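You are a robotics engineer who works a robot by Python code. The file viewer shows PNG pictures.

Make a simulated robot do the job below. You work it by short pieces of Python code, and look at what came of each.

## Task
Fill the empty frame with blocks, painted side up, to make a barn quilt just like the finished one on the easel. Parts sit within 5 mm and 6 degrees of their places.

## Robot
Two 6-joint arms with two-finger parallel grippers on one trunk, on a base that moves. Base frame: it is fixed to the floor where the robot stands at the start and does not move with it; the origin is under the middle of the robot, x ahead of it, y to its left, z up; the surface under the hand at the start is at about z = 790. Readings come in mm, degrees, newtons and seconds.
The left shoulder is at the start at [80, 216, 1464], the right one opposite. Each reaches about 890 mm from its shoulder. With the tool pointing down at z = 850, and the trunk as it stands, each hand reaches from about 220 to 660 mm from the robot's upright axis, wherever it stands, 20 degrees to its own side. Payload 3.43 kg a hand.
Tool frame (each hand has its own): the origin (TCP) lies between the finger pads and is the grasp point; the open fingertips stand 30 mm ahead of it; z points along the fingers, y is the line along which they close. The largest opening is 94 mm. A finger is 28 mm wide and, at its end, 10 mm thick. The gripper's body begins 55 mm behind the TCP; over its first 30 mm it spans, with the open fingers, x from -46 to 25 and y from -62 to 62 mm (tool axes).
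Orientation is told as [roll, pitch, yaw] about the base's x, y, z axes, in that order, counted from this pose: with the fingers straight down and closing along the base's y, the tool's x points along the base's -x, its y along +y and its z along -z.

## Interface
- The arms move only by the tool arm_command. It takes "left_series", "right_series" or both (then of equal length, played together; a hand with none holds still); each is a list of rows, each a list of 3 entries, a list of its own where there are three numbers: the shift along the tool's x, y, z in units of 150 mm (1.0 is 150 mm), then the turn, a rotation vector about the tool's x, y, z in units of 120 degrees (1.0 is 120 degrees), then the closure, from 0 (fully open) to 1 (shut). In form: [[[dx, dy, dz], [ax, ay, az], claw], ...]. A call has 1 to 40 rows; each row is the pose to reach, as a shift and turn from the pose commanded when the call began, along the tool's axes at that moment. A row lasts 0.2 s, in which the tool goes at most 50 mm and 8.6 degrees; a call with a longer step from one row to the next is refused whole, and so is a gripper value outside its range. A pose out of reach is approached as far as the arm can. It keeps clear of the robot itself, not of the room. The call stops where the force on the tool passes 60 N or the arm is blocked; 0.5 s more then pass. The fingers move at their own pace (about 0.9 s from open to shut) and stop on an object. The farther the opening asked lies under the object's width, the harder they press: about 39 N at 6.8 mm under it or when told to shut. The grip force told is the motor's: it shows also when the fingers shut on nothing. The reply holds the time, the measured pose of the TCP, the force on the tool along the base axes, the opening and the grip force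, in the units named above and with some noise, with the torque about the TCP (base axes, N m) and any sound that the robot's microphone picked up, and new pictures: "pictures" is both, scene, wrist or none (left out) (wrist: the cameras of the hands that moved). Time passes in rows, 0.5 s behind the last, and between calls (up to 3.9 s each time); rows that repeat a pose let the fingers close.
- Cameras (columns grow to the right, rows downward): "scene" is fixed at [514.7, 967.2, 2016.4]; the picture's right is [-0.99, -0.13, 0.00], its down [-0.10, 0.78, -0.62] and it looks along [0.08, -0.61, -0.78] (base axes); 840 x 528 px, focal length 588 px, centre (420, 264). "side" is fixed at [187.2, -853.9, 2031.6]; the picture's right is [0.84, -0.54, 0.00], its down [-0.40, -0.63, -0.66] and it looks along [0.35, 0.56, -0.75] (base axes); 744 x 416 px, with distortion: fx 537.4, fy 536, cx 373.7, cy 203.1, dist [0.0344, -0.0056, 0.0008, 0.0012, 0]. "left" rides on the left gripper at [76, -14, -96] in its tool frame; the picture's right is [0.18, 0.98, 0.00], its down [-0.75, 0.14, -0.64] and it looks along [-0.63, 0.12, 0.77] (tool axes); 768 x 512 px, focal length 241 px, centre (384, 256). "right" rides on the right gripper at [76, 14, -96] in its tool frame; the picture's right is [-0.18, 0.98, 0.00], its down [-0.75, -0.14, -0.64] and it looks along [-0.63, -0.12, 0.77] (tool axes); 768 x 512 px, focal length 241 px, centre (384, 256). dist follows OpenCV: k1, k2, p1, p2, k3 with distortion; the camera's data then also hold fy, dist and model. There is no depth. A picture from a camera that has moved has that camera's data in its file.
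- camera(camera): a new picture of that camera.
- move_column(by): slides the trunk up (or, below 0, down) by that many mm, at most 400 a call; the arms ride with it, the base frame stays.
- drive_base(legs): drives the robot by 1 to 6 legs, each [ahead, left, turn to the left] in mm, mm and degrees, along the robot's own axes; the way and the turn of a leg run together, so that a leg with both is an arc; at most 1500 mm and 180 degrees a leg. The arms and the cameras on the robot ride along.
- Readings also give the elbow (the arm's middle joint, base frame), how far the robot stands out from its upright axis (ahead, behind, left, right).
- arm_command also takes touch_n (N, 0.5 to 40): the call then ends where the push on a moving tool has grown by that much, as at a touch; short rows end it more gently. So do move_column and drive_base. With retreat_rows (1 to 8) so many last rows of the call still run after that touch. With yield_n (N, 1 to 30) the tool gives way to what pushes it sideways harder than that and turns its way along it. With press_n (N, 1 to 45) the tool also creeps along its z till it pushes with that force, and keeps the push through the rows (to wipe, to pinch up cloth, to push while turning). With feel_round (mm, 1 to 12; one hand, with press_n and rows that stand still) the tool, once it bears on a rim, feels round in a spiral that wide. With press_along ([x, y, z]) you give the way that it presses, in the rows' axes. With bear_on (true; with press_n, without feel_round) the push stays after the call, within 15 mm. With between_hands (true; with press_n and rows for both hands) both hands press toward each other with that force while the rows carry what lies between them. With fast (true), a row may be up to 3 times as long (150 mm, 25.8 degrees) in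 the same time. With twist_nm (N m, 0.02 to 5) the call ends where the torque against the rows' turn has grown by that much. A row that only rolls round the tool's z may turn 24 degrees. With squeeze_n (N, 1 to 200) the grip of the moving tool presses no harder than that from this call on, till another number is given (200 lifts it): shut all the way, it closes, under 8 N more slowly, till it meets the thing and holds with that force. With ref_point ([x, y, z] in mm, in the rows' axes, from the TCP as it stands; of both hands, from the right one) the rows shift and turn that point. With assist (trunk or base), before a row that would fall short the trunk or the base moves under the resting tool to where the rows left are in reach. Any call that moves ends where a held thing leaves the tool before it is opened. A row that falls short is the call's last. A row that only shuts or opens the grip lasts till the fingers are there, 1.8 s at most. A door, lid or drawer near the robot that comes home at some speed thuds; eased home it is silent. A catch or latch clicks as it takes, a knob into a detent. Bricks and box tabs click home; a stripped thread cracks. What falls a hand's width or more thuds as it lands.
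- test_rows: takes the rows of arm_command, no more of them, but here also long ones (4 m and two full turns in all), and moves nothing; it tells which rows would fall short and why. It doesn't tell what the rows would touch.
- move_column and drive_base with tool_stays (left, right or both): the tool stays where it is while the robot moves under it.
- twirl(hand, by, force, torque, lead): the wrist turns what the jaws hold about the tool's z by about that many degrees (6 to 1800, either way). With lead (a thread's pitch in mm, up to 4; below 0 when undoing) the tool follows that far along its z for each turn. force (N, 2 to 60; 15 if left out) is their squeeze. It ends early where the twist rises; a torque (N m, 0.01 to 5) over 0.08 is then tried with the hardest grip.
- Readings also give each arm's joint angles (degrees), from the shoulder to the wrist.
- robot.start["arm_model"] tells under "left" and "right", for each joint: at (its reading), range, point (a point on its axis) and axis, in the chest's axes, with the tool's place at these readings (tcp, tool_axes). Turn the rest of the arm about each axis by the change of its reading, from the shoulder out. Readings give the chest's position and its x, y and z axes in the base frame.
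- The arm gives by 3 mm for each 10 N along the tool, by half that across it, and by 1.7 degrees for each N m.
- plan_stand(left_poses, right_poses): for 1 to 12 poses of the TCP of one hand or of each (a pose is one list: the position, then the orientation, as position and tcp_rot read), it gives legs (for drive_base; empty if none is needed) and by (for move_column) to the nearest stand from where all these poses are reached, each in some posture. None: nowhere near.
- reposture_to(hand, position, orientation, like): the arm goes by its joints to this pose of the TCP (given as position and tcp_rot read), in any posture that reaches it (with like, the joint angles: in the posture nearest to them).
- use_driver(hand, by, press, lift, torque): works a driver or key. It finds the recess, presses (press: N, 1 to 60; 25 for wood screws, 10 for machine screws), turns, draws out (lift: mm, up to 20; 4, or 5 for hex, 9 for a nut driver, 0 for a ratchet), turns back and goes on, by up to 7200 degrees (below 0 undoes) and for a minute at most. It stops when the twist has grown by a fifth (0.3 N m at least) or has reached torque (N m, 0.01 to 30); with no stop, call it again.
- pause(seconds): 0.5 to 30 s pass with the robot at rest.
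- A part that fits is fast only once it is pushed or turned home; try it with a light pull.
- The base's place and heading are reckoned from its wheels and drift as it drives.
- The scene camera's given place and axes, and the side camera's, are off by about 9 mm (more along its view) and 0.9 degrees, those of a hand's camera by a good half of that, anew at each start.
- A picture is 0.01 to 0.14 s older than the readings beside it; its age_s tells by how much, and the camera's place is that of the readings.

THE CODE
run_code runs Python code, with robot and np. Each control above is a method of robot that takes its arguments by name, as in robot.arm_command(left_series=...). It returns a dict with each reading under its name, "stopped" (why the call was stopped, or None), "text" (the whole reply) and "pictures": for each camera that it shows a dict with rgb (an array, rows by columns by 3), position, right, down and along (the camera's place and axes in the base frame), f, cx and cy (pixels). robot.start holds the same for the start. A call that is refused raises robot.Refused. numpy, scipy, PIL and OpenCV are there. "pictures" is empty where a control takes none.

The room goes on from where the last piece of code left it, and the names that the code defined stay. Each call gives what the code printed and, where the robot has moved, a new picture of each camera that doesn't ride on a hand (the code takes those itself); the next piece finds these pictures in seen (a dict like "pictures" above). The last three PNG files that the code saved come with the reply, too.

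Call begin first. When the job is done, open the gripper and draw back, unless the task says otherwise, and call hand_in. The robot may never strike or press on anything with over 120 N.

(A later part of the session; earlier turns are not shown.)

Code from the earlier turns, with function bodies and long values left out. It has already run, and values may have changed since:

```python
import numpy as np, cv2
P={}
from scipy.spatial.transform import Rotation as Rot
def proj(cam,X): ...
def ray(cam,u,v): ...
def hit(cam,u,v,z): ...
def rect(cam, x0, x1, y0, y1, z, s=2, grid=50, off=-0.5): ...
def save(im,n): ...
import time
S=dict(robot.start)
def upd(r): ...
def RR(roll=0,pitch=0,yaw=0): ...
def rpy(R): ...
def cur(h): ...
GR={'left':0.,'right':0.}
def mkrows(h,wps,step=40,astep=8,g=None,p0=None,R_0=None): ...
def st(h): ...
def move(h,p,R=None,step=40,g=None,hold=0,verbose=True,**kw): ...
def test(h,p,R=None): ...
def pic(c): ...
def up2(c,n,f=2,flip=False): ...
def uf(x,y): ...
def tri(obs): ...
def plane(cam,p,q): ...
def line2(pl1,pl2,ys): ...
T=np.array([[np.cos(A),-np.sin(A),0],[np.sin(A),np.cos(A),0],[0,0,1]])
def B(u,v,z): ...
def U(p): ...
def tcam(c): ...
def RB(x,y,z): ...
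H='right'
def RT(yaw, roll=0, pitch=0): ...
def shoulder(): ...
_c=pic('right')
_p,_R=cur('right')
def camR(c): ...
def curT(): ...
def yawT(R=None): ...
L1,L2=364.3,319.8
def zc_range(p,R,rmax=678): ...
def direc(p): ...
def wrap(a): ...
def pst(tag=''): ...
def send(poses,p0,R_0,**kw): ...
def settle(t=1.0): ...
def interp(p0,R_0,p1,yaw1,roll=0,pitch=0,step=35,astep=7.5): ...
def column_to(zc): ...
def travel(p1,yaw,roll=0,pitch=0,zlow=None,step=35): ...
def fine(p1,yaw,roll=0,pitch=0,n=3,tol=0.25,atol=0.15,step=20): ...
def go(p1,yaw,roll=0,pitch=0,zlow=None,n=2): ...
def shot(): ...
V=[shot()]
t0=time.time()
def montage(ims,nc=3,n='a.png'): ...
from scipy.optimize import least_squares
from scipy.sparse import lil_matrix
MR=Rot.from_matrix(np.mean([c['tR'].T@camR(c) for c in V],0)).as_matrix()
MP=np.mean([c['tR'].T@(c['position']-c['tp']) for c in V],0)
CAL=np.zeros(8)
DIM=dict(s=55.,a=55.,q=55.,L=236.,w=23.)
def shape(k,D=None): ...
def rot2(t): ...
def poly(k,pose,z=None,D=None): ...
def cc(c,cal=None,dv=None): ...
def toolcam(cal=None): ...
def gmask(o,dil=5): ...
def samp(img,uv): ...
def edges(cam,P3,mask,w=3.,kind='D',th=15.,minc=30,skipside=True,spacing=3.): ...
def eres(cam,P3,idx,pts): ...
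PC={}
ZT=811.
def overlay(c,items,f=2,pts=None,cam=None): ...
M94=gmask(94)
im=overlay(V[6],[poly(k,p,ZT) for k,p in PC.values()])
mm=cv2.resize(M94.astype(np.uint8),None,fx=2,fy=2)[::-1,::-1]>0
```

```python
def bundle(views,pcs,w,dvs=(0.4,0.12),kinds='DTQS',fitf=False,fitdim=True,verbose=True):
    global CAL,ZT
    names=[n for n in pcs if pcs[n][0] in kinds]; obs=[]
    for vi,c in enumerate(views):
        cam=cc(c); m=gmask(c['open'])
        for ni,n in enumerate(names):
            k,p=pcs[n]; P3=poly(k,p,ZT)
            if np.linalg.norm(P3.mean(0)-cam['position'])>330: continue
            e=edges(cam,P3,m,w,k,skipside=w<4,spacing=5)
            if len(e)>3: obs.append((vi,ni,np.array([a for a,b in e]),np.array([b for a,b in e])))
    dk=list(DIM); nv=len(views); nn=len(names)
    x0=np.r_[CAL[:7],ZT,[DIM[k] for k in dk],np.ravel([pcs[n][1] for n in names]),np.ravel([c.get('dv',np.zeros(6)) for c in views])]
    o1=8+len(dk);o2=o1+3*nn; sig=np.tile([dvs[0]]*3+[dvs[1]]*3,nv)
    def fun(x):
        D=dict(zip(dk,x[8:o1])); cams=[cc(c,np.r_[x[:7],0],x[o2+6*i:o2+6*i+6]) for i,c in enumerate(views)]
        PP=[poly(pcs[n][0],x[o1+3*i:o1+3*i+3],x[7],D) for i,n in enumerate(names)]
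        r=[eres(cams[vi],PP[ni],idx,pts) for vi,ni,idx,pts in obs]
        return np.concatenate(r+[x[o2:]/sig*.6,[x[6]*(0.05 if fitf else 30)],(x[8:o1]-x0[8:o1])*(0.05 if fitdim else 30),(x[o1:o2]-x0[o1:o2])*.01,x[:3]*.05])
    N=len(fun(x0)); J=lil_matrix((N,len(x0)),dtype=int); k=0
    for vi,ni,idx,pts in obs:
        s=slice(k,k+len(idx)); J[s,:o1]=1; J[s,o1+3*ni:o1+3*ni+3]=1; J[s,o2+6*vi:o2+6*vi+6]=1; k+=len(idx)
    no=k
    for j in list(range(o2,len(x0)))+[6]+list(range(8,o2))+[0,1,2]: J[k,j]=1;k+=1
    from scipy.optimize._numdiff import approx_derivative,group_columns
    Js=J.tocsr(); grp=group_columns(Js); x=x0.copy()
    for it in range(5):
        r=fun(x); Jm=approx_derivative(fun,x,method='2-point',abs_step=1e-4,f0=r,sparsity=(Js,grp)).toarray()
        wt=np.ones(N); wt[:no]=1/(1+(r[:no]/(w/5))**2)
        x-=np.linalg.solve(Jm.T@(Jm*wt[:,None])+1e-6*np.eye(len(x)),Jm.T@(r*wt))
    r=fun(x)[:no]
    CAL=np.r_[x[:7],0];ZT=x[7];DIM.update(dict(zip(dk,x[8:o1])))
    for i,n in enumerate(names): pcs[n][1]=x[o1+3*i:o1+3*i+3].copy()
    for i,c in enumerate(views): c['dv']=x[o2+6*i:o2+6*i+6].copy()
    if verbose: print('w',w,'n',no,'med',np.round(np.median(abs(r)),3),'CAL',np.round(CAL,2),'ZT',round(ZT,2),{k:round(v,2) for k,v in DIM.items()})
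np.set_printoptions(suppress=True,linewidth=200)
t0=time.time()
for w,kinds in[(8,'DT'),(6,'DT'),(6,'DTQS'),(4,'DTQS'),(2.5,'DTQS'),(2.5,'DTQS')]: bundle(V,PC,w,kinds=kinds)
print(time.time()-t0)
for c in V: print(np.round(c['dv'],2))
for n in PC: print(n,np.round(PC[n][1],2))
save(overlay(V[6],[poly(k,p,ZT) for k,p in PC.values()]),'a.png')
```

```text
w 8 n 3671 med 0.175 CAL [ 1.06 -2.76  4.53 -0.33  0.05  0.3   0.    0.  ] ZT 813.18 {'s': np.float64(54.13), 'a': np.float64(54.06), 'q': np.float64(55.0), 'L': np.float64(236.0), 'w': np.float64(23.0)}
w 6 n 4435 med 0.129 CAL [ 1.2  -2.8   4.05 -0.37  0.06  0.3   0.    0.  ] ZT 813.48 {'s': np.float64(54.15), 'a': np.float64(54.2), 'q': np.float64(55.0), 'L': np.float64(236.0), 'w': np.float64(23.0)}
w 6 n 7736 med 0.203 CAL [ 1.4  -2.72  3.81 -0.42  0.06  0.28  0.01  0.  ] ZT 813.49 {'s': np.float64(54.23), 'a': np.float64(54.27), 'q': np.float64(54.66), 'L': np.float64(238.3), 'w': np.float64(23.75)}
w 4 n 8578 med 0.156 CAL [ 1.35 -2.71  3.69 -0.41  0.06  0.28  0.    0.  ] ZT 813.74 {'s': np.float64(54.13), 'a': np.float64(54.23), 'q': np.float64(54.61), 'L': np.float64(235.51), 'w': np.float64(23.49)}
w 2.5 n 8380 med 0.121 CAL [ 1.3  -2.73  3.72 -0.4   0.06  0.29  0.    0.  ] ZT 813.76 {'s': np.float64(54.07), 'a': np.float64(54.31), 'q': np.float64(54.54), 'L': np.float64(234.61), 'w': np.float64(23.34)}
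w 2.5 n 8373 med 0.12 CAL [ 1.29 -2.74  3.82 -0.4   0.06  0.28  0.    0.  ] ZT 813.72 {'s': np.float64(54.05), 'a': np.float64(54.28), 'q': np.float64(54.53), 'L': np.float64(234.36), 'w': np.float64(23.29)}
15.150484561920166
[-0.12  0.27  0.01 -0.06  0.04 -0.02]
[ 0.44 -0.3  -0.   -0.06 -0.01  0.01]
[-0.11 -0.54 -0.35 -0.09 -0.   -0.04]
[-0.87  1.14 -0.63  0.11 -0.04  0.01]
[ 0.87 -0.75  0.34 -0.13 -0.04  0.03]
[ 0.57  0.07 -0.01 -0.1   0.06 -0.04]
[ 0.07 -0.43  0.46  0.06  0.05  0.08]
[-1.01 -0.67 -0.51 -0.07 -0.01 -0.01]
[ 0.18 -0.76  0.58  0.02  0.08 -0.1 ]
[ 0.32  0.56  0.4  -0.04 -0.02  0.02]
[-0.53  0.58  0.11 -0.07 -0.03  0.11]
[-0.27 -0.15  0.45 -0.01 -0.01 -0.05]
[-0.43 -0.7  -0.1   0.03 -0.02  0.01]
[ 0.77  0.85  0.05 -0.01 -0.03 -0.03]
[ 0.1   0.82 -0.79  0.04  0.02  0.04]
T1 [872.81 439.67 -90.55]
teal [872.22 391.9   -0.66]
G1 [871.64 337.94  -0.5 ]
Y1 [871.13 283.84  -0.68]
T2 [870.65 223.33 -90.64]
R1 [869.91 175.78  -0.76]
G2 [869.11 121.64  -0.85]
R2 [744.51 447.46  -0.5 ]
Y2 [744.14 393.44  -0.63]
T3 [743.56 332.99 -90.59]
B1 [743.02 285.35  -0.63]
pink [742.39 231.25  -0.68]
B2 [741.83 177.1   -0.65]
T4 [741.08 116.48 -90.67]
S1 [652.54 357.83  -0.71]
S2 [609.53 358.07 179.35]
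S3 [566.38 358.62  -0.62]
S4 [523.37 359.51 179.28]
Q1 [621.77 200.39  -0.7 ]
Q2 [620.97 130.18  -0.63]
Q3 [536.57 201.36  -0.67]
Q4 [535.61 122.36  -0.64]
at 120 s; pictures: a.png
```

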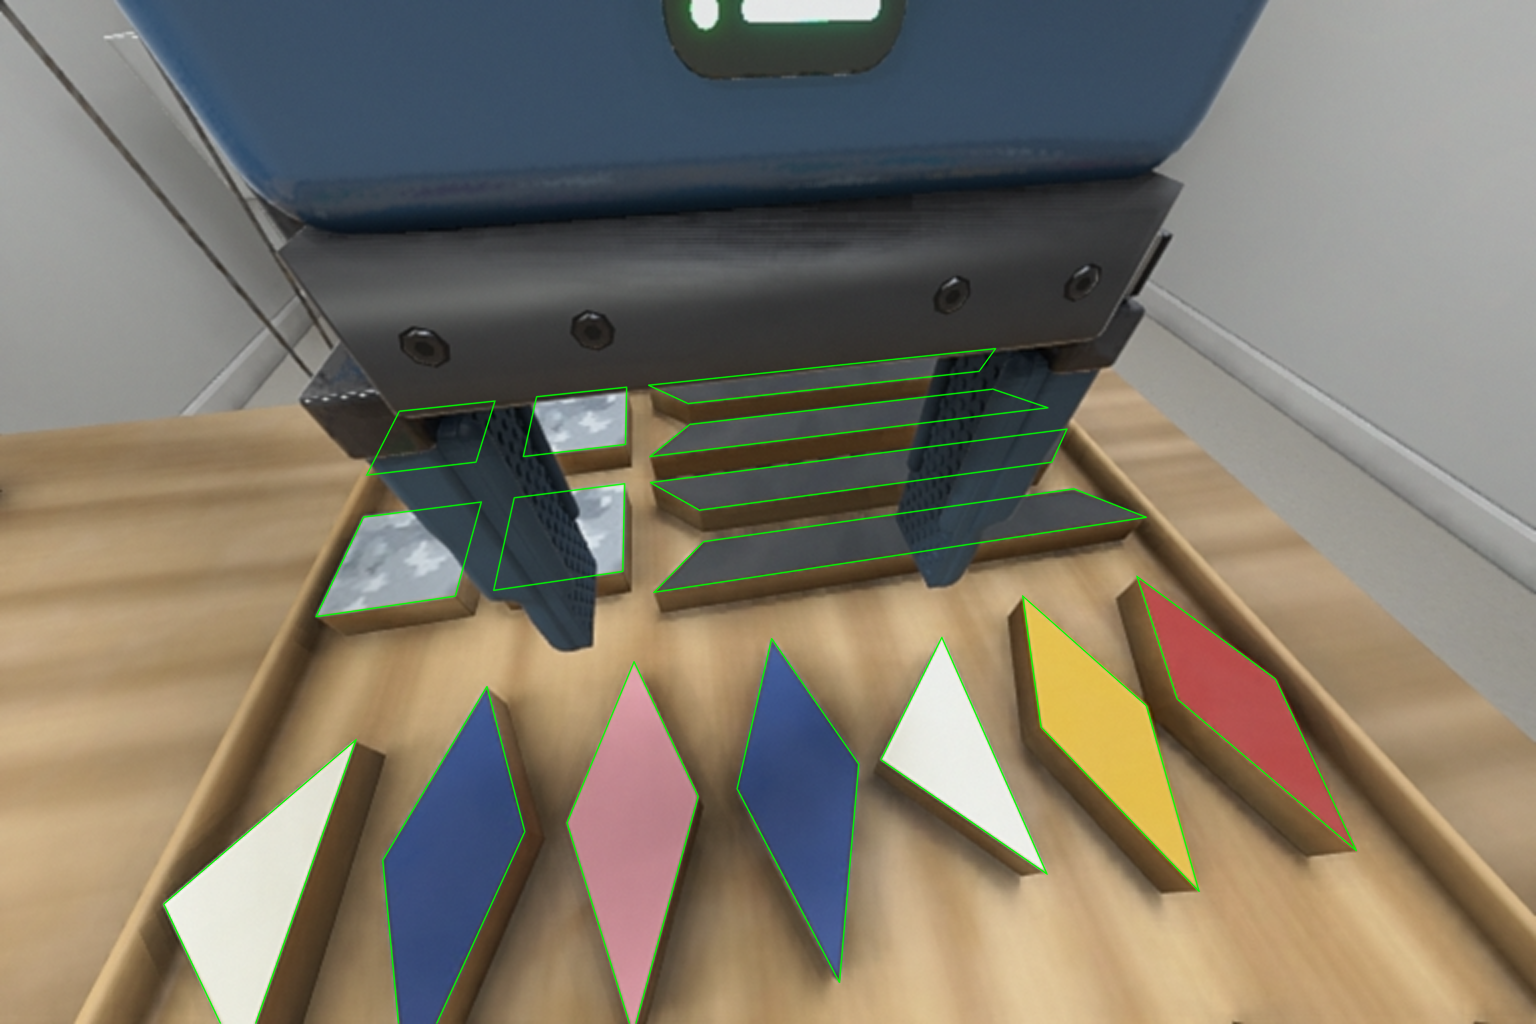

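```python
VF=[]
for p,yaw in [([800,0,920],-20),([880,-100,930],0),([930,-100,900],0),([900,-100,920],90),([900,-100,920],-90),([850,-100,920],150),([900,-40,880],40),([900,-160,880],-40)]:
    travel(p,yaw); settle(1.5); pst(); VF.append(shot())
save(rect(cc(VF[2]),740,1080,-270,70,808,3.5),'a.png')
montage([cv2.resize(c['rgb'][::-1,::-1],None,fx=.66,fy=.66,interpolation=cv2.INTER_AREA) for c in VF],3,'b.png')
```

```text
p [796.9   1.1 920.4] rpy [ -0.1   0.1 -19.9] F [-0.6  0.4  0.2] open 93.9 gf 0.0 zc 1463.5 q [73.9, 15.6, 0.0, 81.4, 0.0, -97.2, 15.6] stop None
 p [878.8 -99.1 930.1] rpy [-0.1 -0.1 -0.1] F [-0.1  0.7 -0.5] open 93.9 gf 0.1 zc 1463.5 q [83.7, 34.0, 0.0, 53.9, 0.0, -87.8, -14.1] stop None
 p [929.1 -99.3 898.2] rpy [-0.1 -0.1 -0.1] F [ 0.3  1.1 -0.1] open 93.9 gf 0.0 zc 1359.1 q [82.4, 43.9, 0.0, 49.0, 0.0, -92.8, -12.9] stop None
 p [ 901.4 -100.2  921.1] rpy [ 0.3 -0.2 90.2] F [ 0.6 -0.2  0.2] open 93.9 gf 0.0 zc 1359.1 q [83.3, 38.2, 0.0, 63.6, 0.2, -102.1, -104.0] stop None
 p [ 899.3 -100.5  920.7] rpy [  0.1   0.  -90.1] F [ 0.2 -0.4  0.4] open 93.9 gf 0.2 zc 1359.1 q [83.3, 37.6, 0.0, 64.6, 0.1, -102.1, 76.3] stop None
 p [ 851.1 -100.4  919. ] rpy [  0.   -0.1 149.9] F [ 0.6 -0.5  0.2] open 93.9 gf 0.1 zc 1359.1 q [84.5, 29.1, 0.0, 79.0, 0.1, -108.2, -164.8] stop None
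 p [899.7 -39.5 879. ] rpy [ 0.1 -0.1 40.2] F [-0.5 -0.1  0.2] open 93.9 gf 0.0 zc 1359.1 q [77.1, 35.0, 0.0, 62.0, 0.1, -97.0, -47.8] stop None
 p [ 898.7 -160.9  881.2] rpy [ -0.1  -0.1 -39.6] F [-0.1 -0.6 -0.7] open 93.9 gf 0.0 zc 1359.1 q [88.9, 41.5, 0.0, 50.5, -0.1, -92.1, 20.3] stop None
at 166 s; pictures: scene, side, a.png, b.png
```

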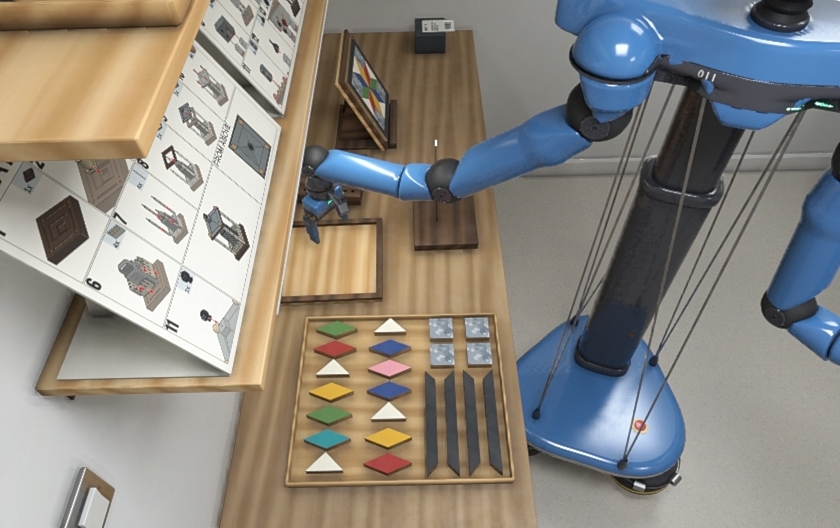

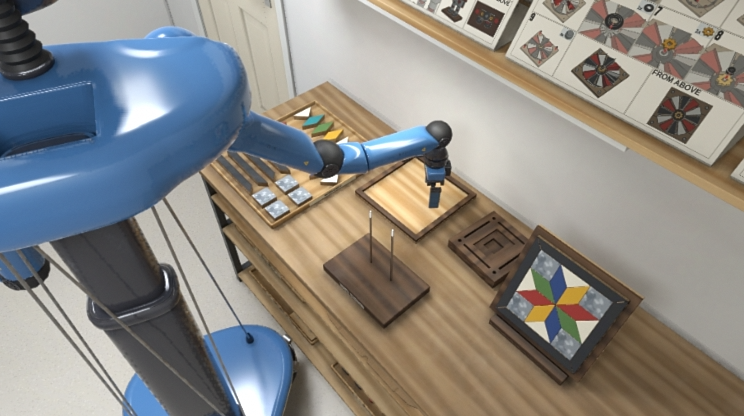

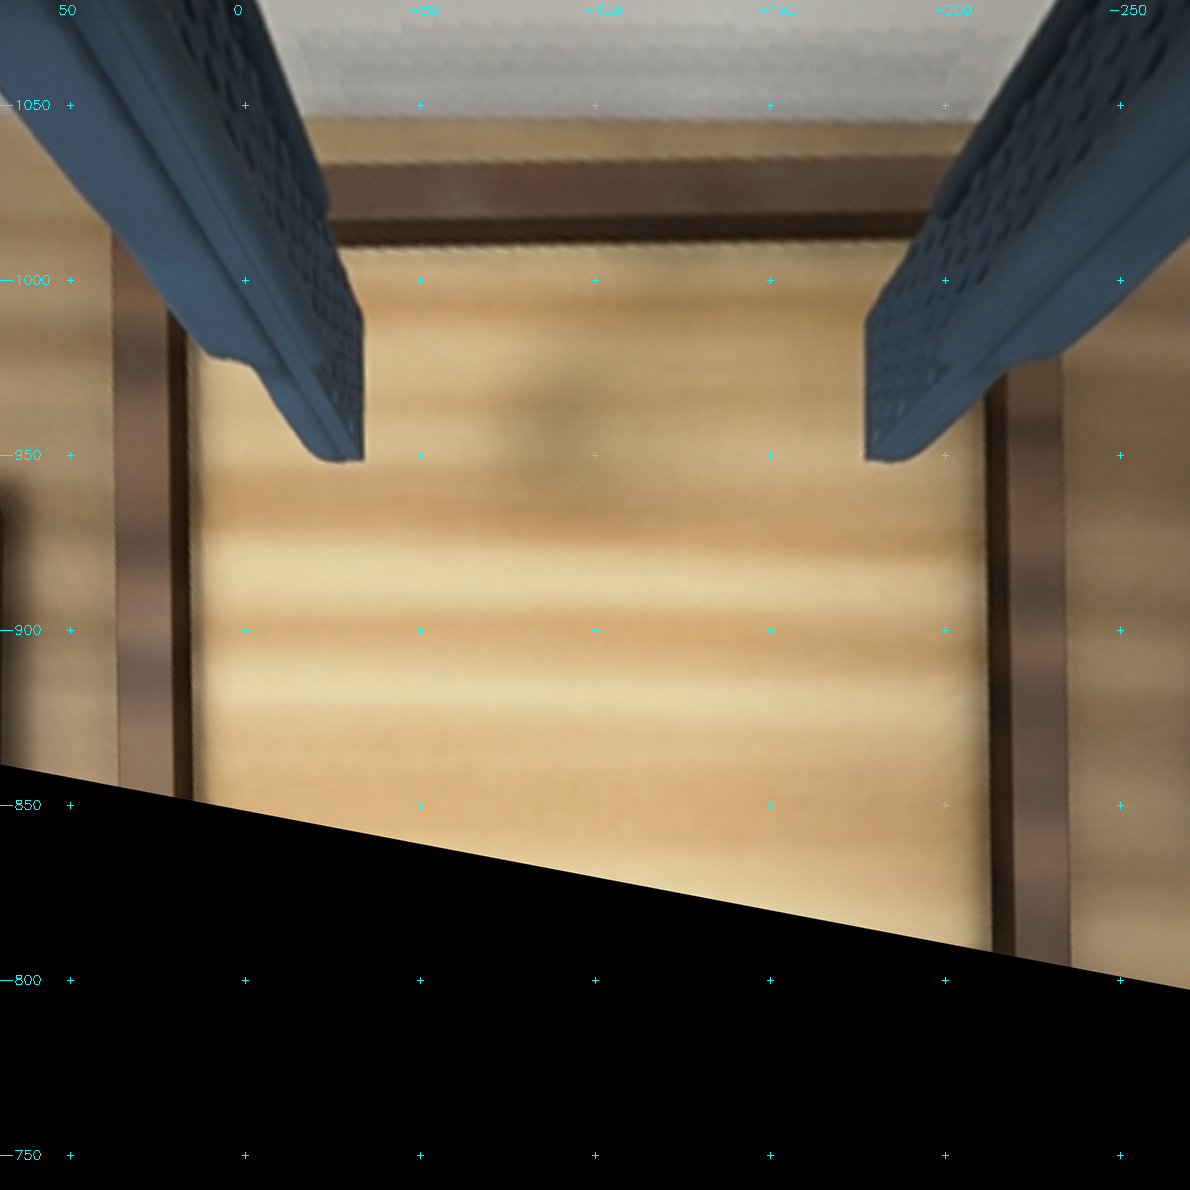

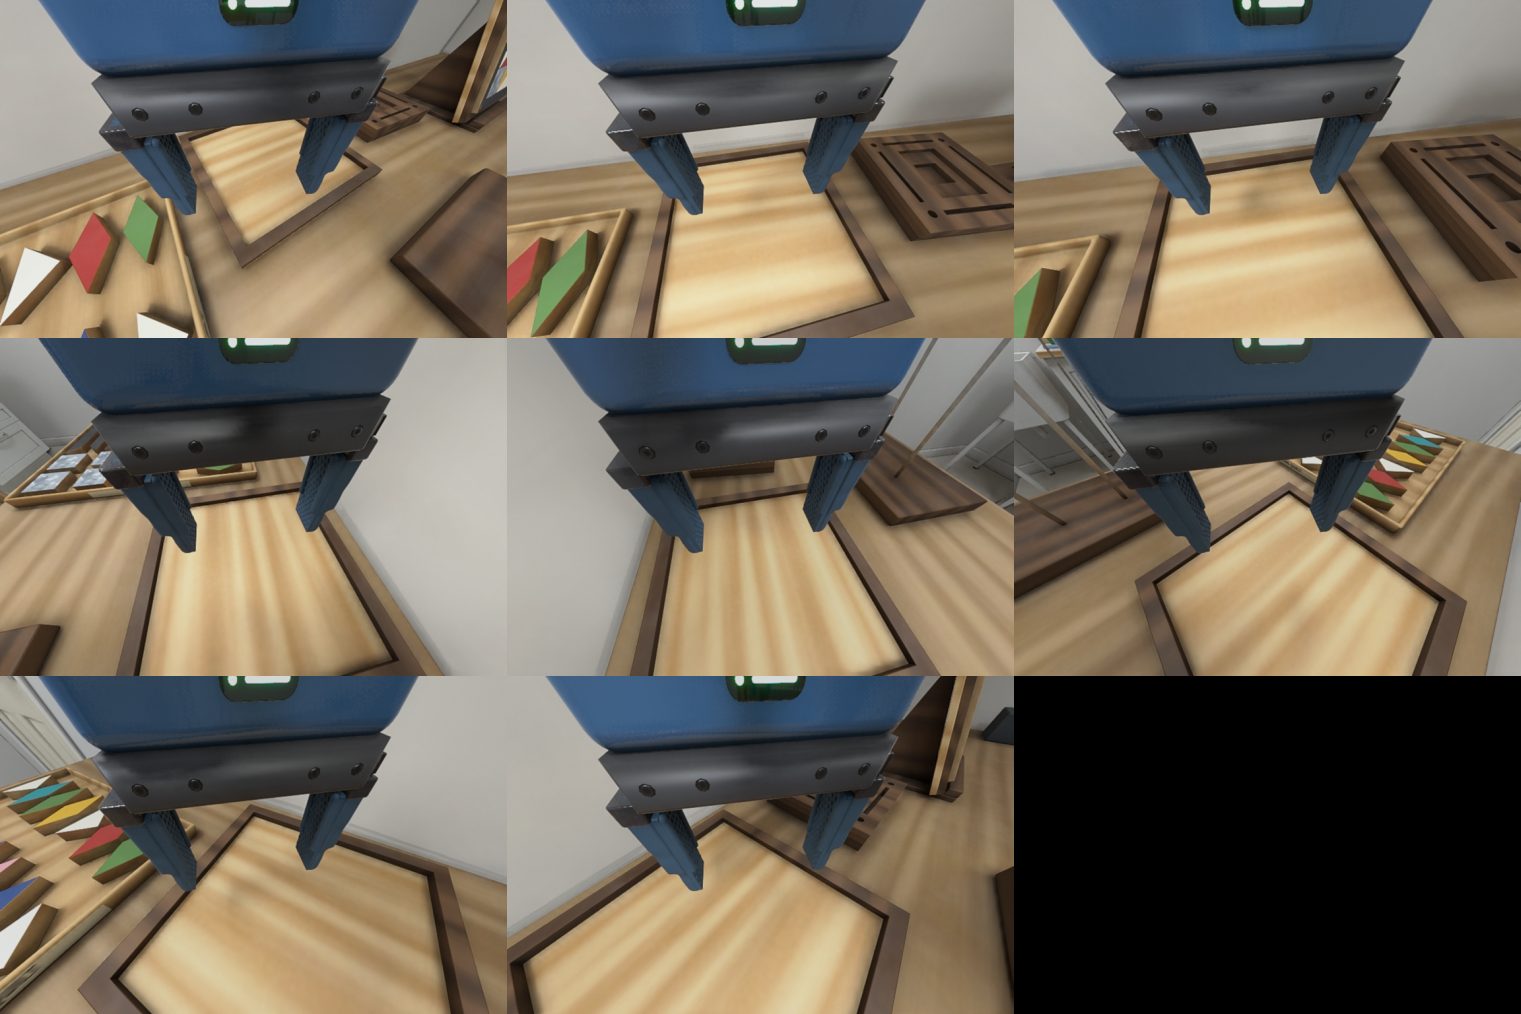

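```python
FR=dict(u=898.5,v=-98.5,a=0.75,hi=119.5,ho=135.5,zf=799.,zr=808.)
def sq(h,z,F=None):
    F=F or FR
    return np.c_[np.array([[h,h],[-h,h],[-h,-h],[h,-h]])@rot2(F['a']).T+[F['u'],F['v']],np.full(4,z)]
def edges_seg(cam,A_,B_,inward,mask,w,minc=14,spacing=5):
    """edge points along 3D segment; 50% crossing"""
    img=cam['rgb'].astype(np.float32)
    ts=np.linspace(0.03,0.97,int(np.linalg.norm(B_-A_)/spacing*1.5)+2); X=A_+(B_-A_)*ts[:,None]
    X=X[(X-cam['position'])@cam['along']>40]
    if len(X)<2: return np.zeros((0,2))
    base=proj(cam,X); t=base[-1]-base[0]; t/=np.linalg.norm(t); nr=np.array([t[1],-t[0]])
    base=base[(base[:,0]>w+3)&(base[:,0]<765-w)&(base[:,1]>w+3)&(base[:,1]<509-w)]
    if len(base)==0: return np.zeros((0,2))
    q=np.int32(base); base=base[~mask[q[:,1],q[:,0]]]
    if len(base)==0: return np.zeros((0,2))
    ds=np.arange(-w,w+.01,.25)
    pr=sum(samp(img,base[:,None]+ds[None,:,None]*nr+k*t) for k in(-1.5,-.5,.5,1.5))/4
    cin=pr[:,:2].mean(1);co=pr[:,-2:].mean(1);dv=cin-co;mag=np.linalg.norm(dv,axis=1)
    f=np.einsum('ijk,ik->ij',pr-co[:,None],dv)/(mag**2+1e-6)[:,None]; out=[]
    for j in range(len(base)):
        k=np.argmax(f[j]<0.5)
        if mag[j]<minc or k==0: continue
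        out.append(base[j]+nr*(ds[k-1]+.25*(f[j,k-1]-.5)/(f[j,k-1]-f[j,k])))
    return np.array(out).reshape(-1,2)
def segres(cam,A_,B_,pts):
    n=np.cross(A_-cam['position'],B_-cam['position'])
    l=np.array([n@cam['right'],n@cam['down'],n@cam['along']*cam['f']]); l/=np.hypot(l[0],l[1])
    return (pts[:,0]-cam['cx'])*l[0]+(pts[:,1]-cam['cy'])*l[1]+l[2]
def framesegs(F):
    return [sq(F['hi'],F['zf'],F),sq(F['hi'],F['zr'],F),sq(F['ho'],F['zr'],F)]
def fitframe(views,w,use=(0,1,2)):
    obs=[];SG=framesegs(FR)
    for vi,c in enumerate(views):
        cam=cc(c);m=gmask(c['open'])
        for li in use:
            for i in range(4):
                A_,B_=SG[li][i],SG[li][(i+1)%4]; nrm=np.cross(B_-A_,[0,0,1]);nrm/=np.linalg.norm(nrm)
                d=(cam['position']-A_)@nrm   # >0: camera outside that line
                if li==0 and d>-50: continue
                if li==1 and -50<d<0: continue
                if li==2 and d>-5: continue
                pts=edges_seg(cam,A_,B_,None,m,w)
                if len(pts)>3: obs.append((vi,li,i,pts))
    ks=list(FR);x0=np.r_[[FR[k] for k in ks],np.ravel([c.get('dv',np.zeros(6)) for c in views])]; sig=np.tile([.6]*3+[.08]*3,len(views))
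    def fun(x):
        SG=framesegs(dict(zip(ks,x))); cams=[cc(c,None,x[7+6*i:13+6*i]) for i,c in enumerate(views)]
        return np.concatenate([segres(cams[vi],SG[li][i],SG[li][(i+1)%4],pts) for vi,li,i,pts in obs]+[x[7:]/sig*.5,(x[:7]-x0[:7])*.02])
    s=least_squares(fun,x0,loss='soft_l1',f_scale=.3)
    FR.update(dict(zip(ks,map(float,s.x))))
    for i,c in enumerate(views): c['dv']=s.x[7+6*i:13+6*i]
    print(w,len(s.fun),np.round(np.median(abs(s.fun)),3),{k:round(v,2) for k,v in FR.items()})
for w,use in[(5,(0,2)),(4,(0,2)),(2.5,(0,1,2)),(2,(0,1,2)),(2,(0,1,2))]: fitframe(VF,w,use)
for c in VF: print(np.round(c['dv'],2))
save(overlay(VF[6],framesegs(FR)),'a.png')
def grip(g,n=1,**kw):
    GR[H]=float(g); 
    return upd(robot.arm_command(right_series=[[[0,0,0],[0,0,0],float(g)]]*n,**kw))
def gopen(mm,**kw): return grip(1-mm/94.,**kw)
def rel(d,dyaw=0,n=None,step=5,**kw):
    p0,R_0=curT(); d=np.array(d,float)
    n=n or int(max(1,np.ceil(np.linalg.norm(d)/step),np.ceil(abs(dyaw)/3)))
    return send([(p0+d*i/n,Rot.from_euler('z',dyaw*i/n,degrees=True).as_matrix()@R_0) for i in range(1,n+1)],p0,R_0,**kw)
go([880,-98,860],0,zlow=825); gopen(10); pst()
r=rel([0,0,-36],step=1.5,touch_n=3); pst('touch'); settle(1); pst('settled'); ctouch=shot()
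rel([0,0,25]); pst()
```

```text
5 2255 0.111 {'u': 897.86, 'v': -98.18, 'a': 0.72, 'hi': 118.13, 'ho': 133.9, 'zf': 801.48, 'zr': 811.26}
4 2236 0.097 {'u': 897.85, 'v': -98.22, 'a': 0.72, 'hi': 118.3, 'ho': 134.02, 'zf': 801.38, 'zr': 811.14}
2.5 3413 0.075 {'u': 897.74, 'v': -98.21, 'a': 0.74, 'hi': 118.16, 'ho': 133.91, 'zf': 801.71, 'zr': 811.24}
2 3422 0.077 {'u': 897.75, 'v': -98.19, 'a': 0.74, 'hi': 118.18, 'ho': 133.91, 'zf': 801.71, 'zr': 811.22}
2 3421 0.078 {'u': 897.75, 'v': -98.2, 'a': 0.74, 'hi': 118.18, 'ho': 133.91, 'zf': 801.7, 'zr': 811.21}
[ 1.    0.37  0.94 -0.01 -0.01 -0.03]
[-0.69 -0.03 -0.6   0.   -0.09  0.04]
[-0.24  0.34  0.73  0.09 -0.06 -0.05]
[ 0.67 -0.72 -0.83 -0.01 -0.02  0.05]
[ 0.17 -0.25 -0.45  0.06  0.02 -0.01]
[-1.84  0.06  0.83  0.07  0.    0.04]
[ 1.32 -0.44  0.08  0.03 -0.05  0.04]
[-0.46  0.41 -0.16 -0.01  0.1  -0.04]
 p [880.2 -97.5 860.4] rpy [ 0.1 -0.1  0.1] F [ 0.1  0.2 -0.1] open 9.3 gf 0.1 zc 1359.1 q [83.4, 33.4, 0.0, 61.0, 0.2, -94.4, -14.0] stop None
touch p [880.3 -98.  830.6] rpy [-0.  -0.1  0.1] F [ 0.8 -0.4 -0.4] open 9.3 gf 0.0 zc 1359.1 q [83.5, 34.1, 0.0, 54.6, 0.1, -88.7, -14.0] stop stopped in row 22 (right hand): the force on the tool changed by as much as was asked; the commanded pose now lies on the row's line, as far along as the tool got
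settled p [880.4 -98.  831. ] rpy [-0.  -0.1  0.1] F [ 0.9 -0.1  1.9] open 9.3 gf 0.0 zc 1359.1 q [83.5, 33.9, 0.0, 55.0, 0.2, -88.8, -14.0] stop None
 p [881.  -97.  855.5] rpy [ 0.1 -0.1  0.1] F [ 0.8 -0.7 -1. ] open 9.3 gf 0.1 zc 1359.1 q [83.5, 33.5, 0.0, 60.1, 0.2, -93.6, -14.0] stop None
at 180 s; pictures: scene, side, a.png
```

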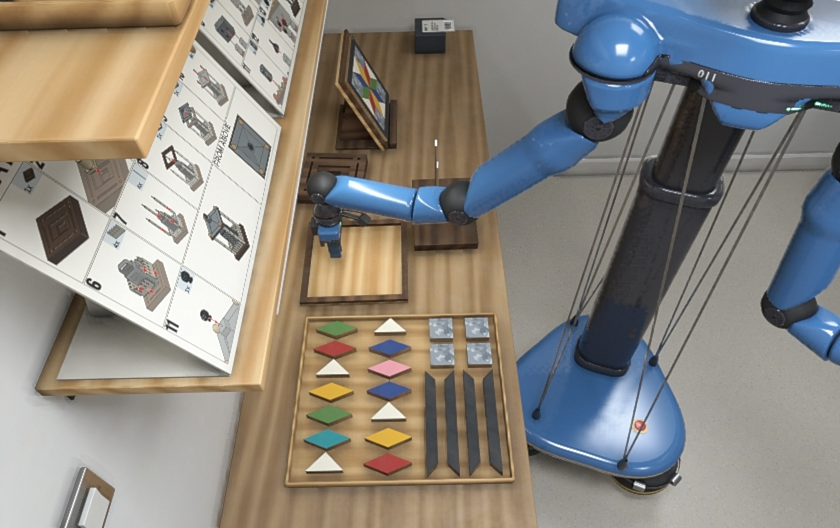

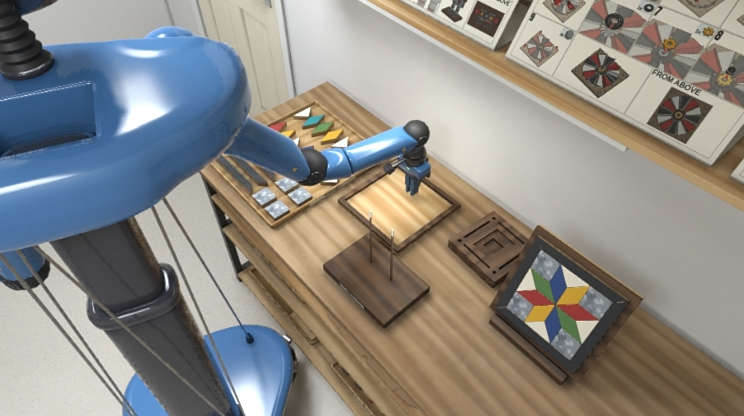

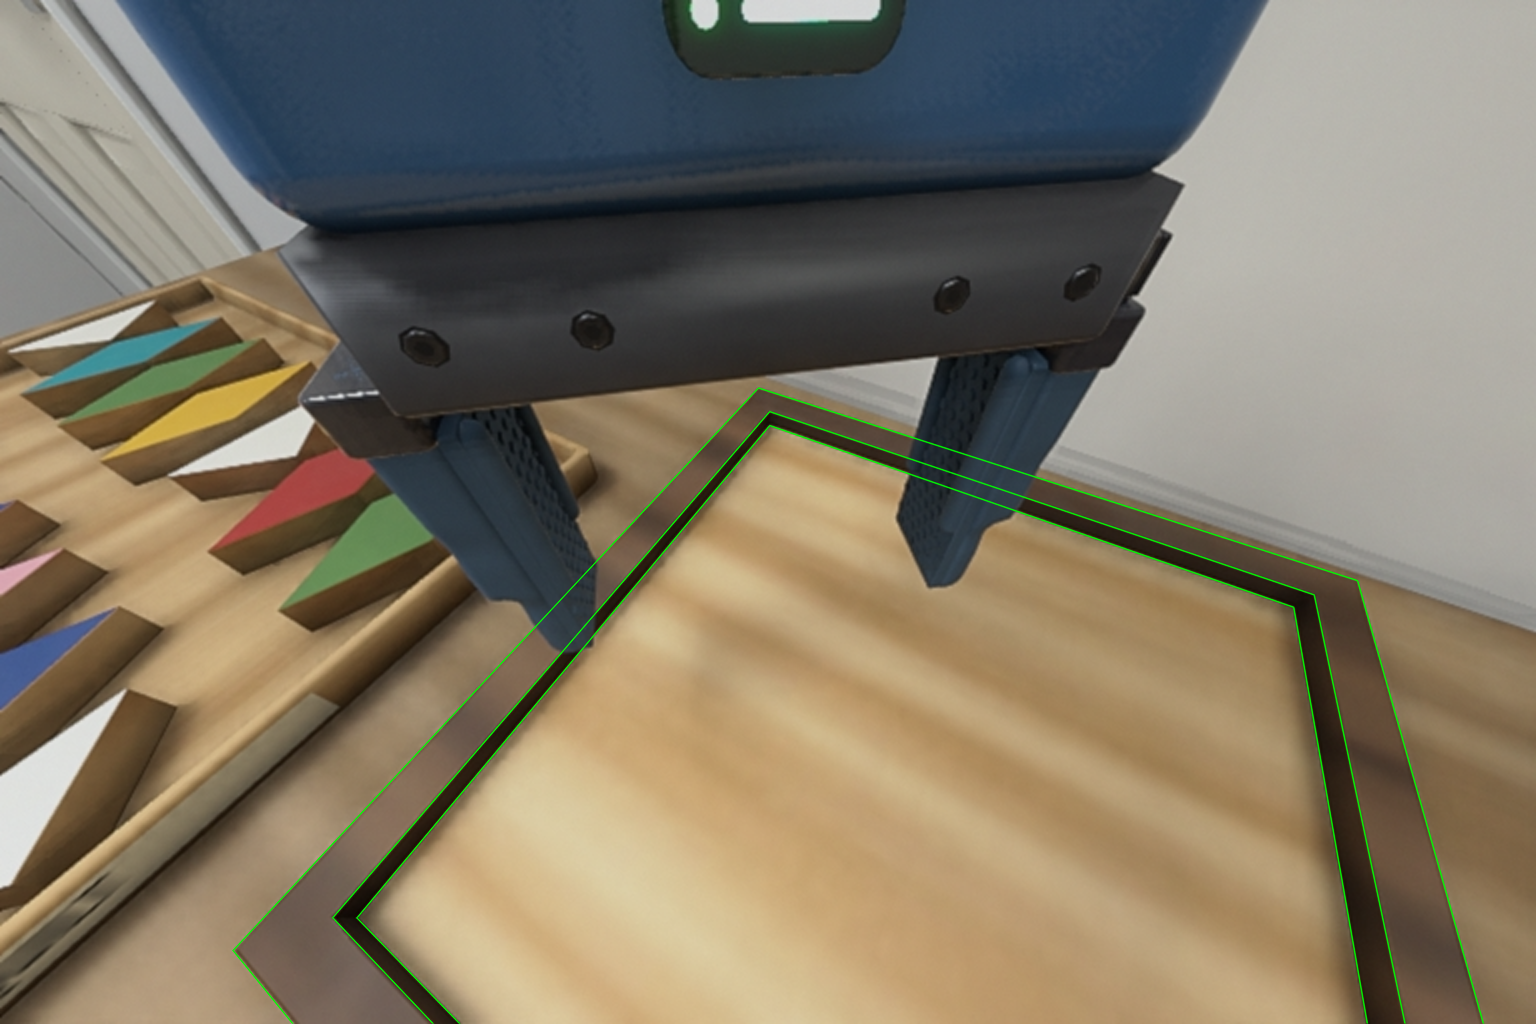

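```python
settle(1); cn=shot()
montage([overlay(ctouch,framesegs(FR),1),overlay(cn,framesegs(FR),1)],2,'a.png')
print(r['text'])
sc=pic('scene');sd=pic('side')
montage([rect(tcam(P['side']),620,1080,-330,150,808,1.6),rect(tcam(sd),620,1080,-330,150,808,1.6)],2,'b.png')
```

```text
clock: 177.7
left_position: [-321.8, 433.7, 858.1]
left_tcp_rot: [-0.1, -0.3, 128.3]
left_force: [-0.1, 0.0, 0.4]
left_torque: [0.01, -0.02, -0.03]
left_opening: 93.9
left_gripper_force: 0.1
left_joint angles: [54.4, 0.1, 0.0, 108.4, 0.1, -108.4, -4.2]
left_elbow: [-112.2, 204.4, 997.8]
right_position: [885.0, 37.1, 830.6]
right_tcp_rot: [0.0, -0.1, 8.9]
right_force: [0.9, -0.3, -0.4]
right_torque: [-0.01, 0.0, 0.0]
right_opening: 9.3
right_gripper_force: 0.0
right_joint angles: [83.5, 34.1, 0.0, 54.6, 0.1, -88.7, -14.0]
right_elbow: [569.9, 67.0, 1079.6]
right joints allow a turn about the tool's z of: [180.0, -150.0]
trunk travel left (down, up): [-691.0, 149.0]
robot x, y, heading: [109.9, 52.7, 78.1]
stands out: [342.0, 404.0, 554.0, 811.0]
chest position: [108.1, 53.3, 1359.1]
chest axes: [[0.204, 0.979, -0.0001], [-0.979, 0.204, -0.0001], [-0.0001, 0.0001, 1.0]]
stopped in row 22 (right hand): the force on the tool changed by as much as was asked; the commanded pose now lies on the row's line, as far along as the tool got
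at 181 s; pictures: scene, side, a.png, b.png
```

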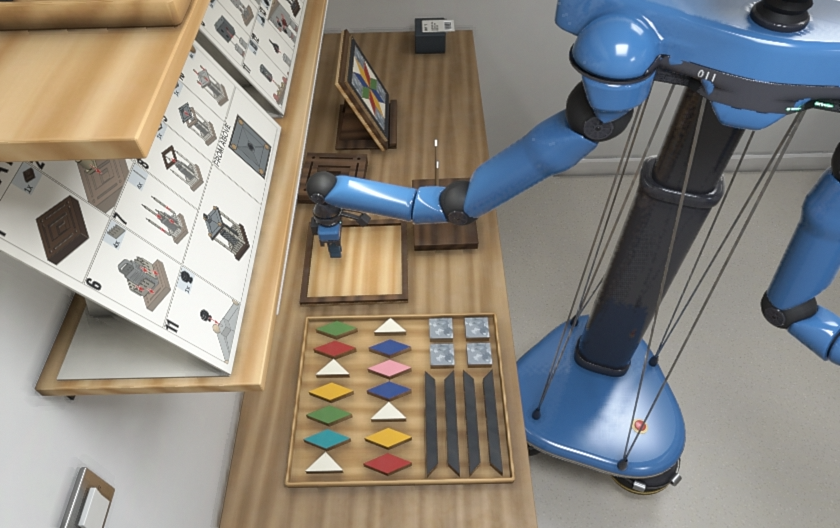

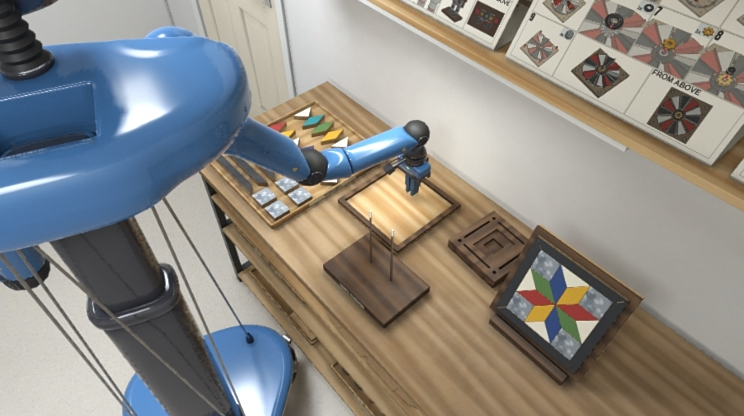

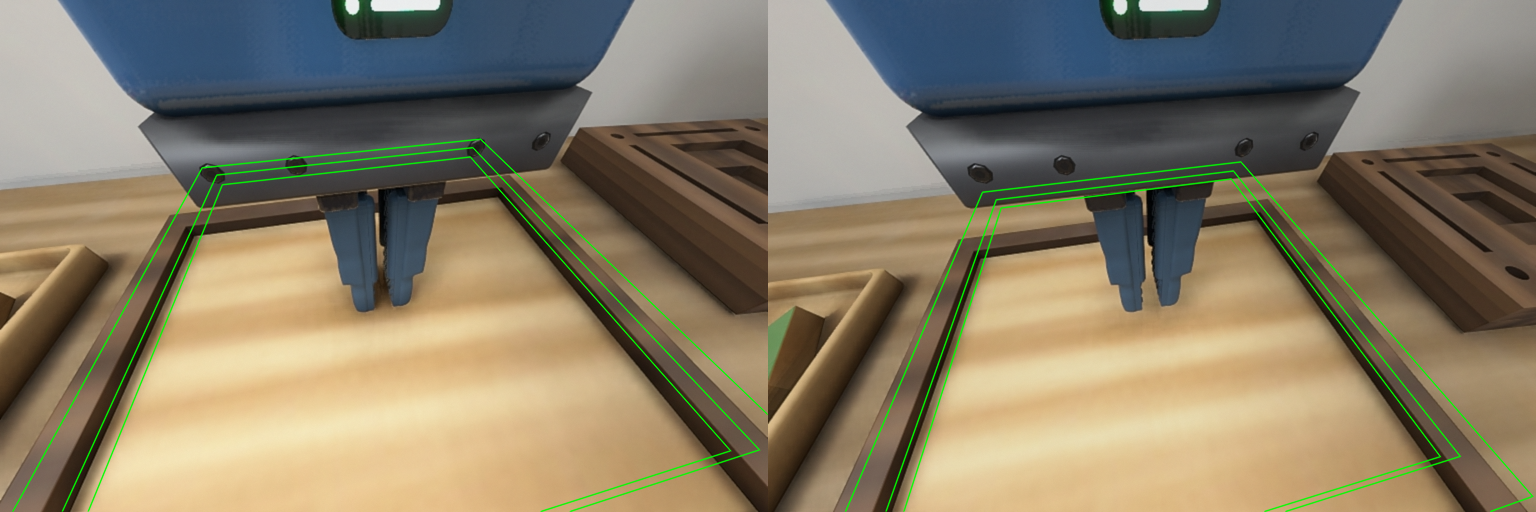

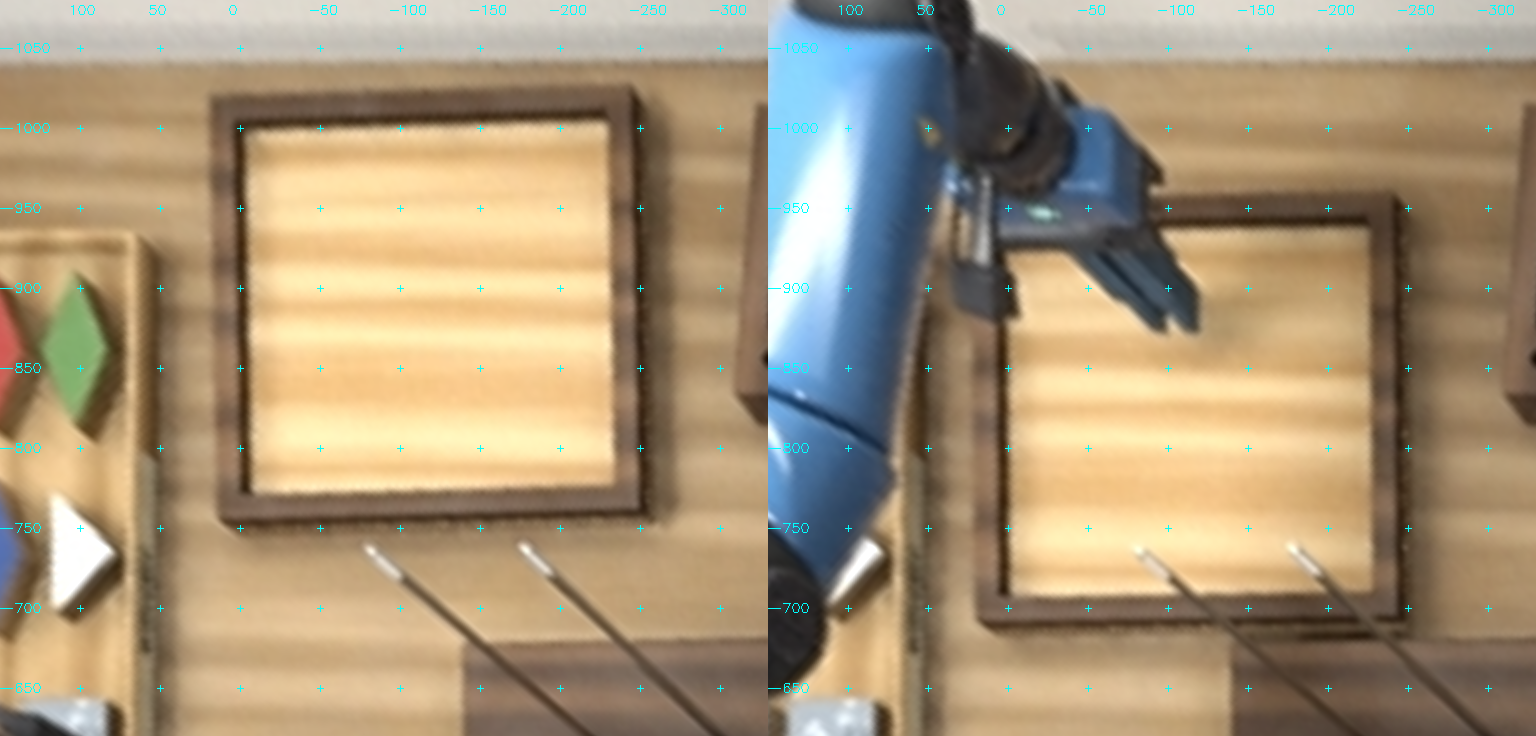

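```python
FR0=dict(FR)
def frame_obs(cam,m,w,F,use=(0,1,2)):
    SG=framesegs(F);obs=[]
    for li in use:
        for i in range(4):
            A_,B_=SG[li][i],SG[li][(i+1)%4]; nrm=np.cross(B_-A_,[0,0,1]);nrm/=np.linalg.norm(nrm)
            d=(cam['position']-A_)@nrm
            if li==0 and d>-50: continue
            if li==1 and -50<d<0: continue
            if li==2 and d>-5: continue
            pts=edges_seg(cam,A_,B_,None,m,w)
            if len(pts)>3: obs.append((li,i,pts))
    return obs
def locframe(views,ws=(6,4,2.5,2)):
    for w in ws:
        obs=[(cc(c),frame_obs(cc(c),gmask(c['open']),w,FR,(0,2) if w>3 else (0,1,2))) for c in views]
        x0=np.array([FR['u'],FR['v'],FR['a']])
        def fun(x):
            SG=framesegs({**FR,'u':x[0],'v':x[1],'a':x[2]})
            return np.concatenate([segres(cam,SG[li][i],SG[li][(i+1)%4],pts) for cam,o in obs for li,i,pts in o]+[(x-x0)*.05])
        s=least_squares(fun,x0,loss='soft_l1',f_scale=.3)
        FR.update(u=float(s.x[0]),v=float(s.x[1]),a=float(s.x[2]))
    print('frame',np.round(s.x,2),len(s.fun),np.round(np.median(abs(s.fun)),2))
go([860,-95,900],0); gopen(94); settle(1); c=shot()
FR.update(u=833,v=-94,a=0.)
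locframe([c],(8,8,6,4,2.5,2))
save(overlay(c,framesegs(FR)),'a.png')
```

```text
frame [831.88 -93.02   0.01] 409 0.23
at 188 s; pictures: scene, side, a.png
```

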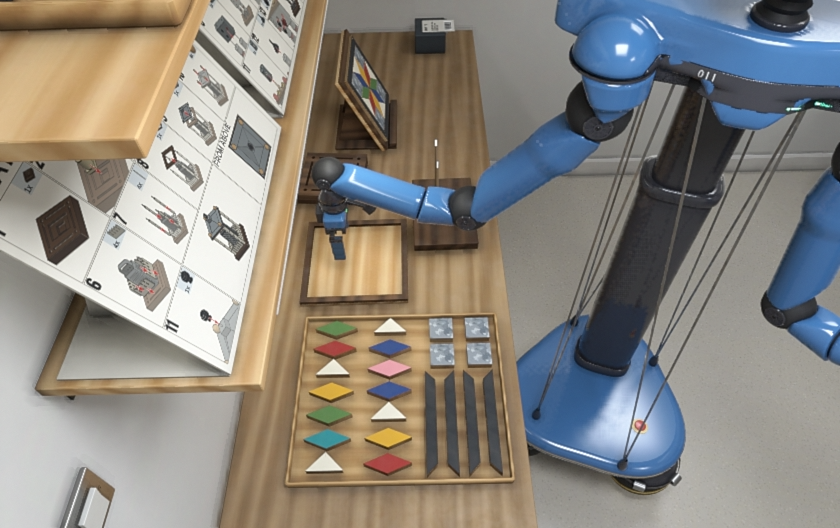

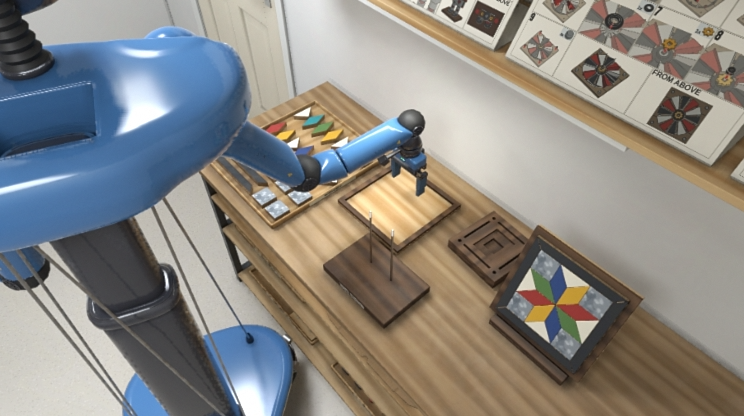

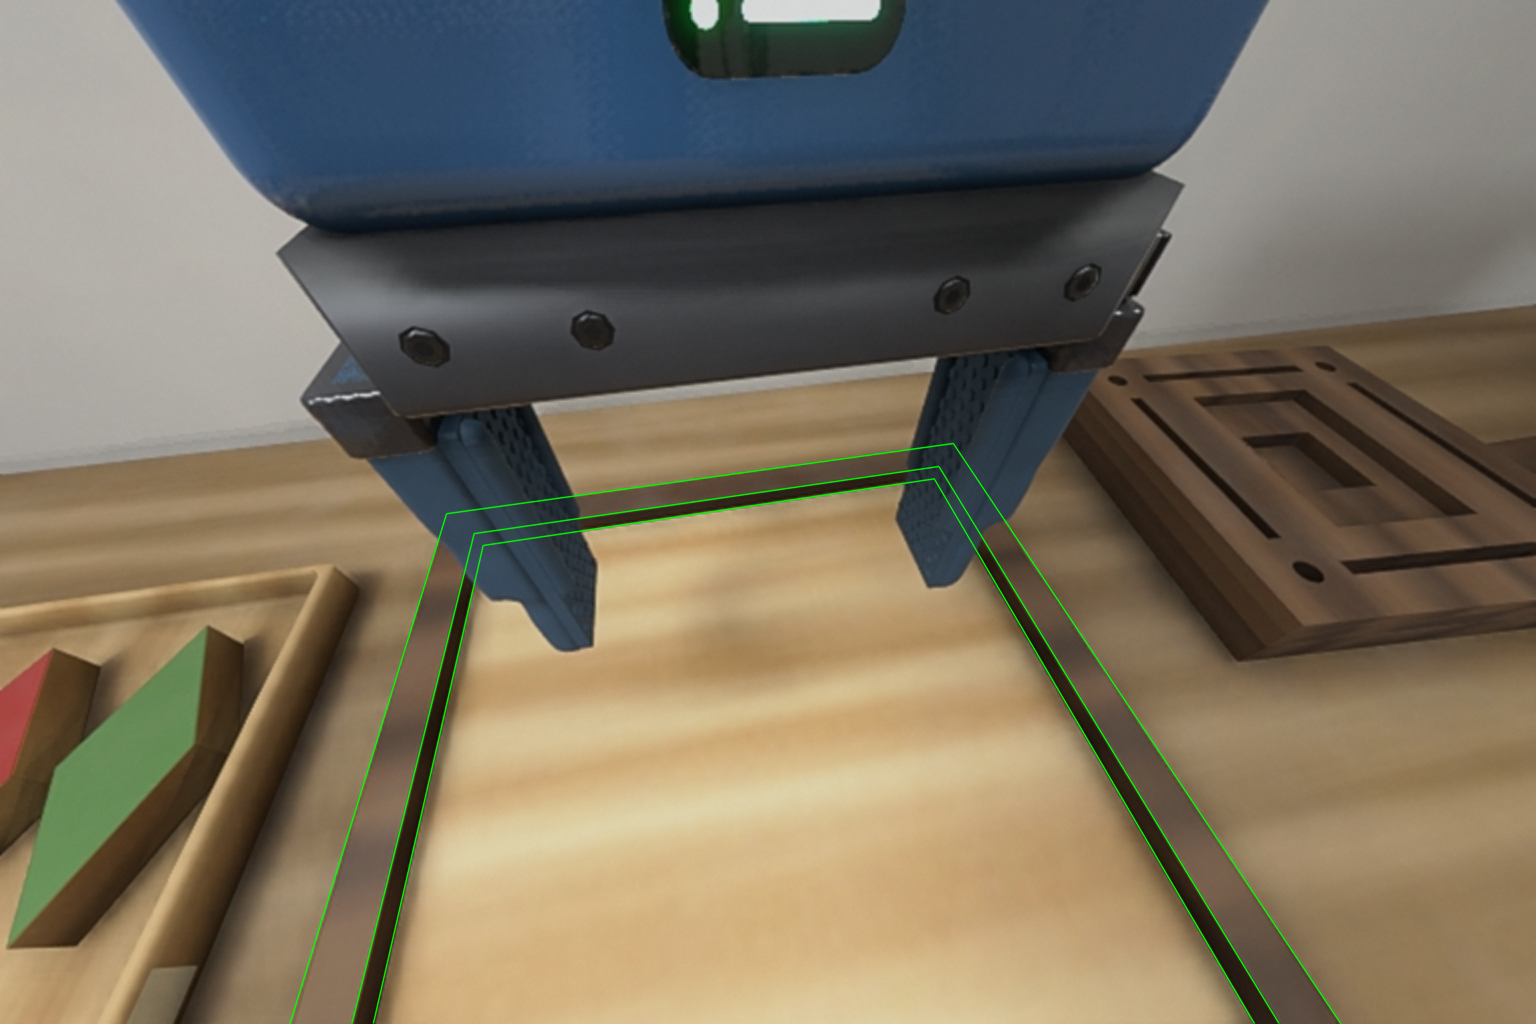

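```python
go([926,-93,860],0,zlow=830)
fine([926,-93,834.5],0,n=2); pst()
r=rel([15,0,0],step=1.5,touch_n=9); pst('push1')
if not r['stopped']:
    settle(0.5); pst()
    r=rel([28,0,0],step=2,touch_n=9); pst('push2')
rel([-5,0,0]); rel([0,0,40],step=15)
go([880,-95,900],0); c=shot()
save(overlay(c,framesegs(FR)),'a.png')
```

```text
p [927.4 -93.5 835.2] rpy [-0.3  0.2  0.2] F [-0.3  1.1  0.5] open 93.7 gf 0.0 zc 1359.3 q [81.8, 47.4, 0.0, 30.8, -0.4, -78.3, -12.2] stop None
push1 p [939.1 -94.1 838.7] rpy [-0.3  0.4  0. ] F [-2.6 -0.8  0. ] open 93.7 gf 0.0 zc 1358.9 q [81.6, 55.0, 0.0, 15.9, -0.4, -71.2, -12.0] stop None
 p [939.1 -94.1 838.7] rpy [-0.3  0.4  0. ] F [-2.2 -0.2 -0.1] open 93.7 gf 0.0 zc 1358.9 q [81.6, 55.0, 0.0, 15.9, -0.4, -71.1, -12.0] stop None
push2 p [940.6 -93.  839.4] rpy [-0.4 -0.1  0.1] F [-2.4 -0.  -0.1] open 93.7 gf 0.0 zc 1359.6 q [81.5, 55.4, 0.0, 15.3, -0.4, -70.6, -12.0] stop None
at 207 s; pictures: scene, side, a.png
```

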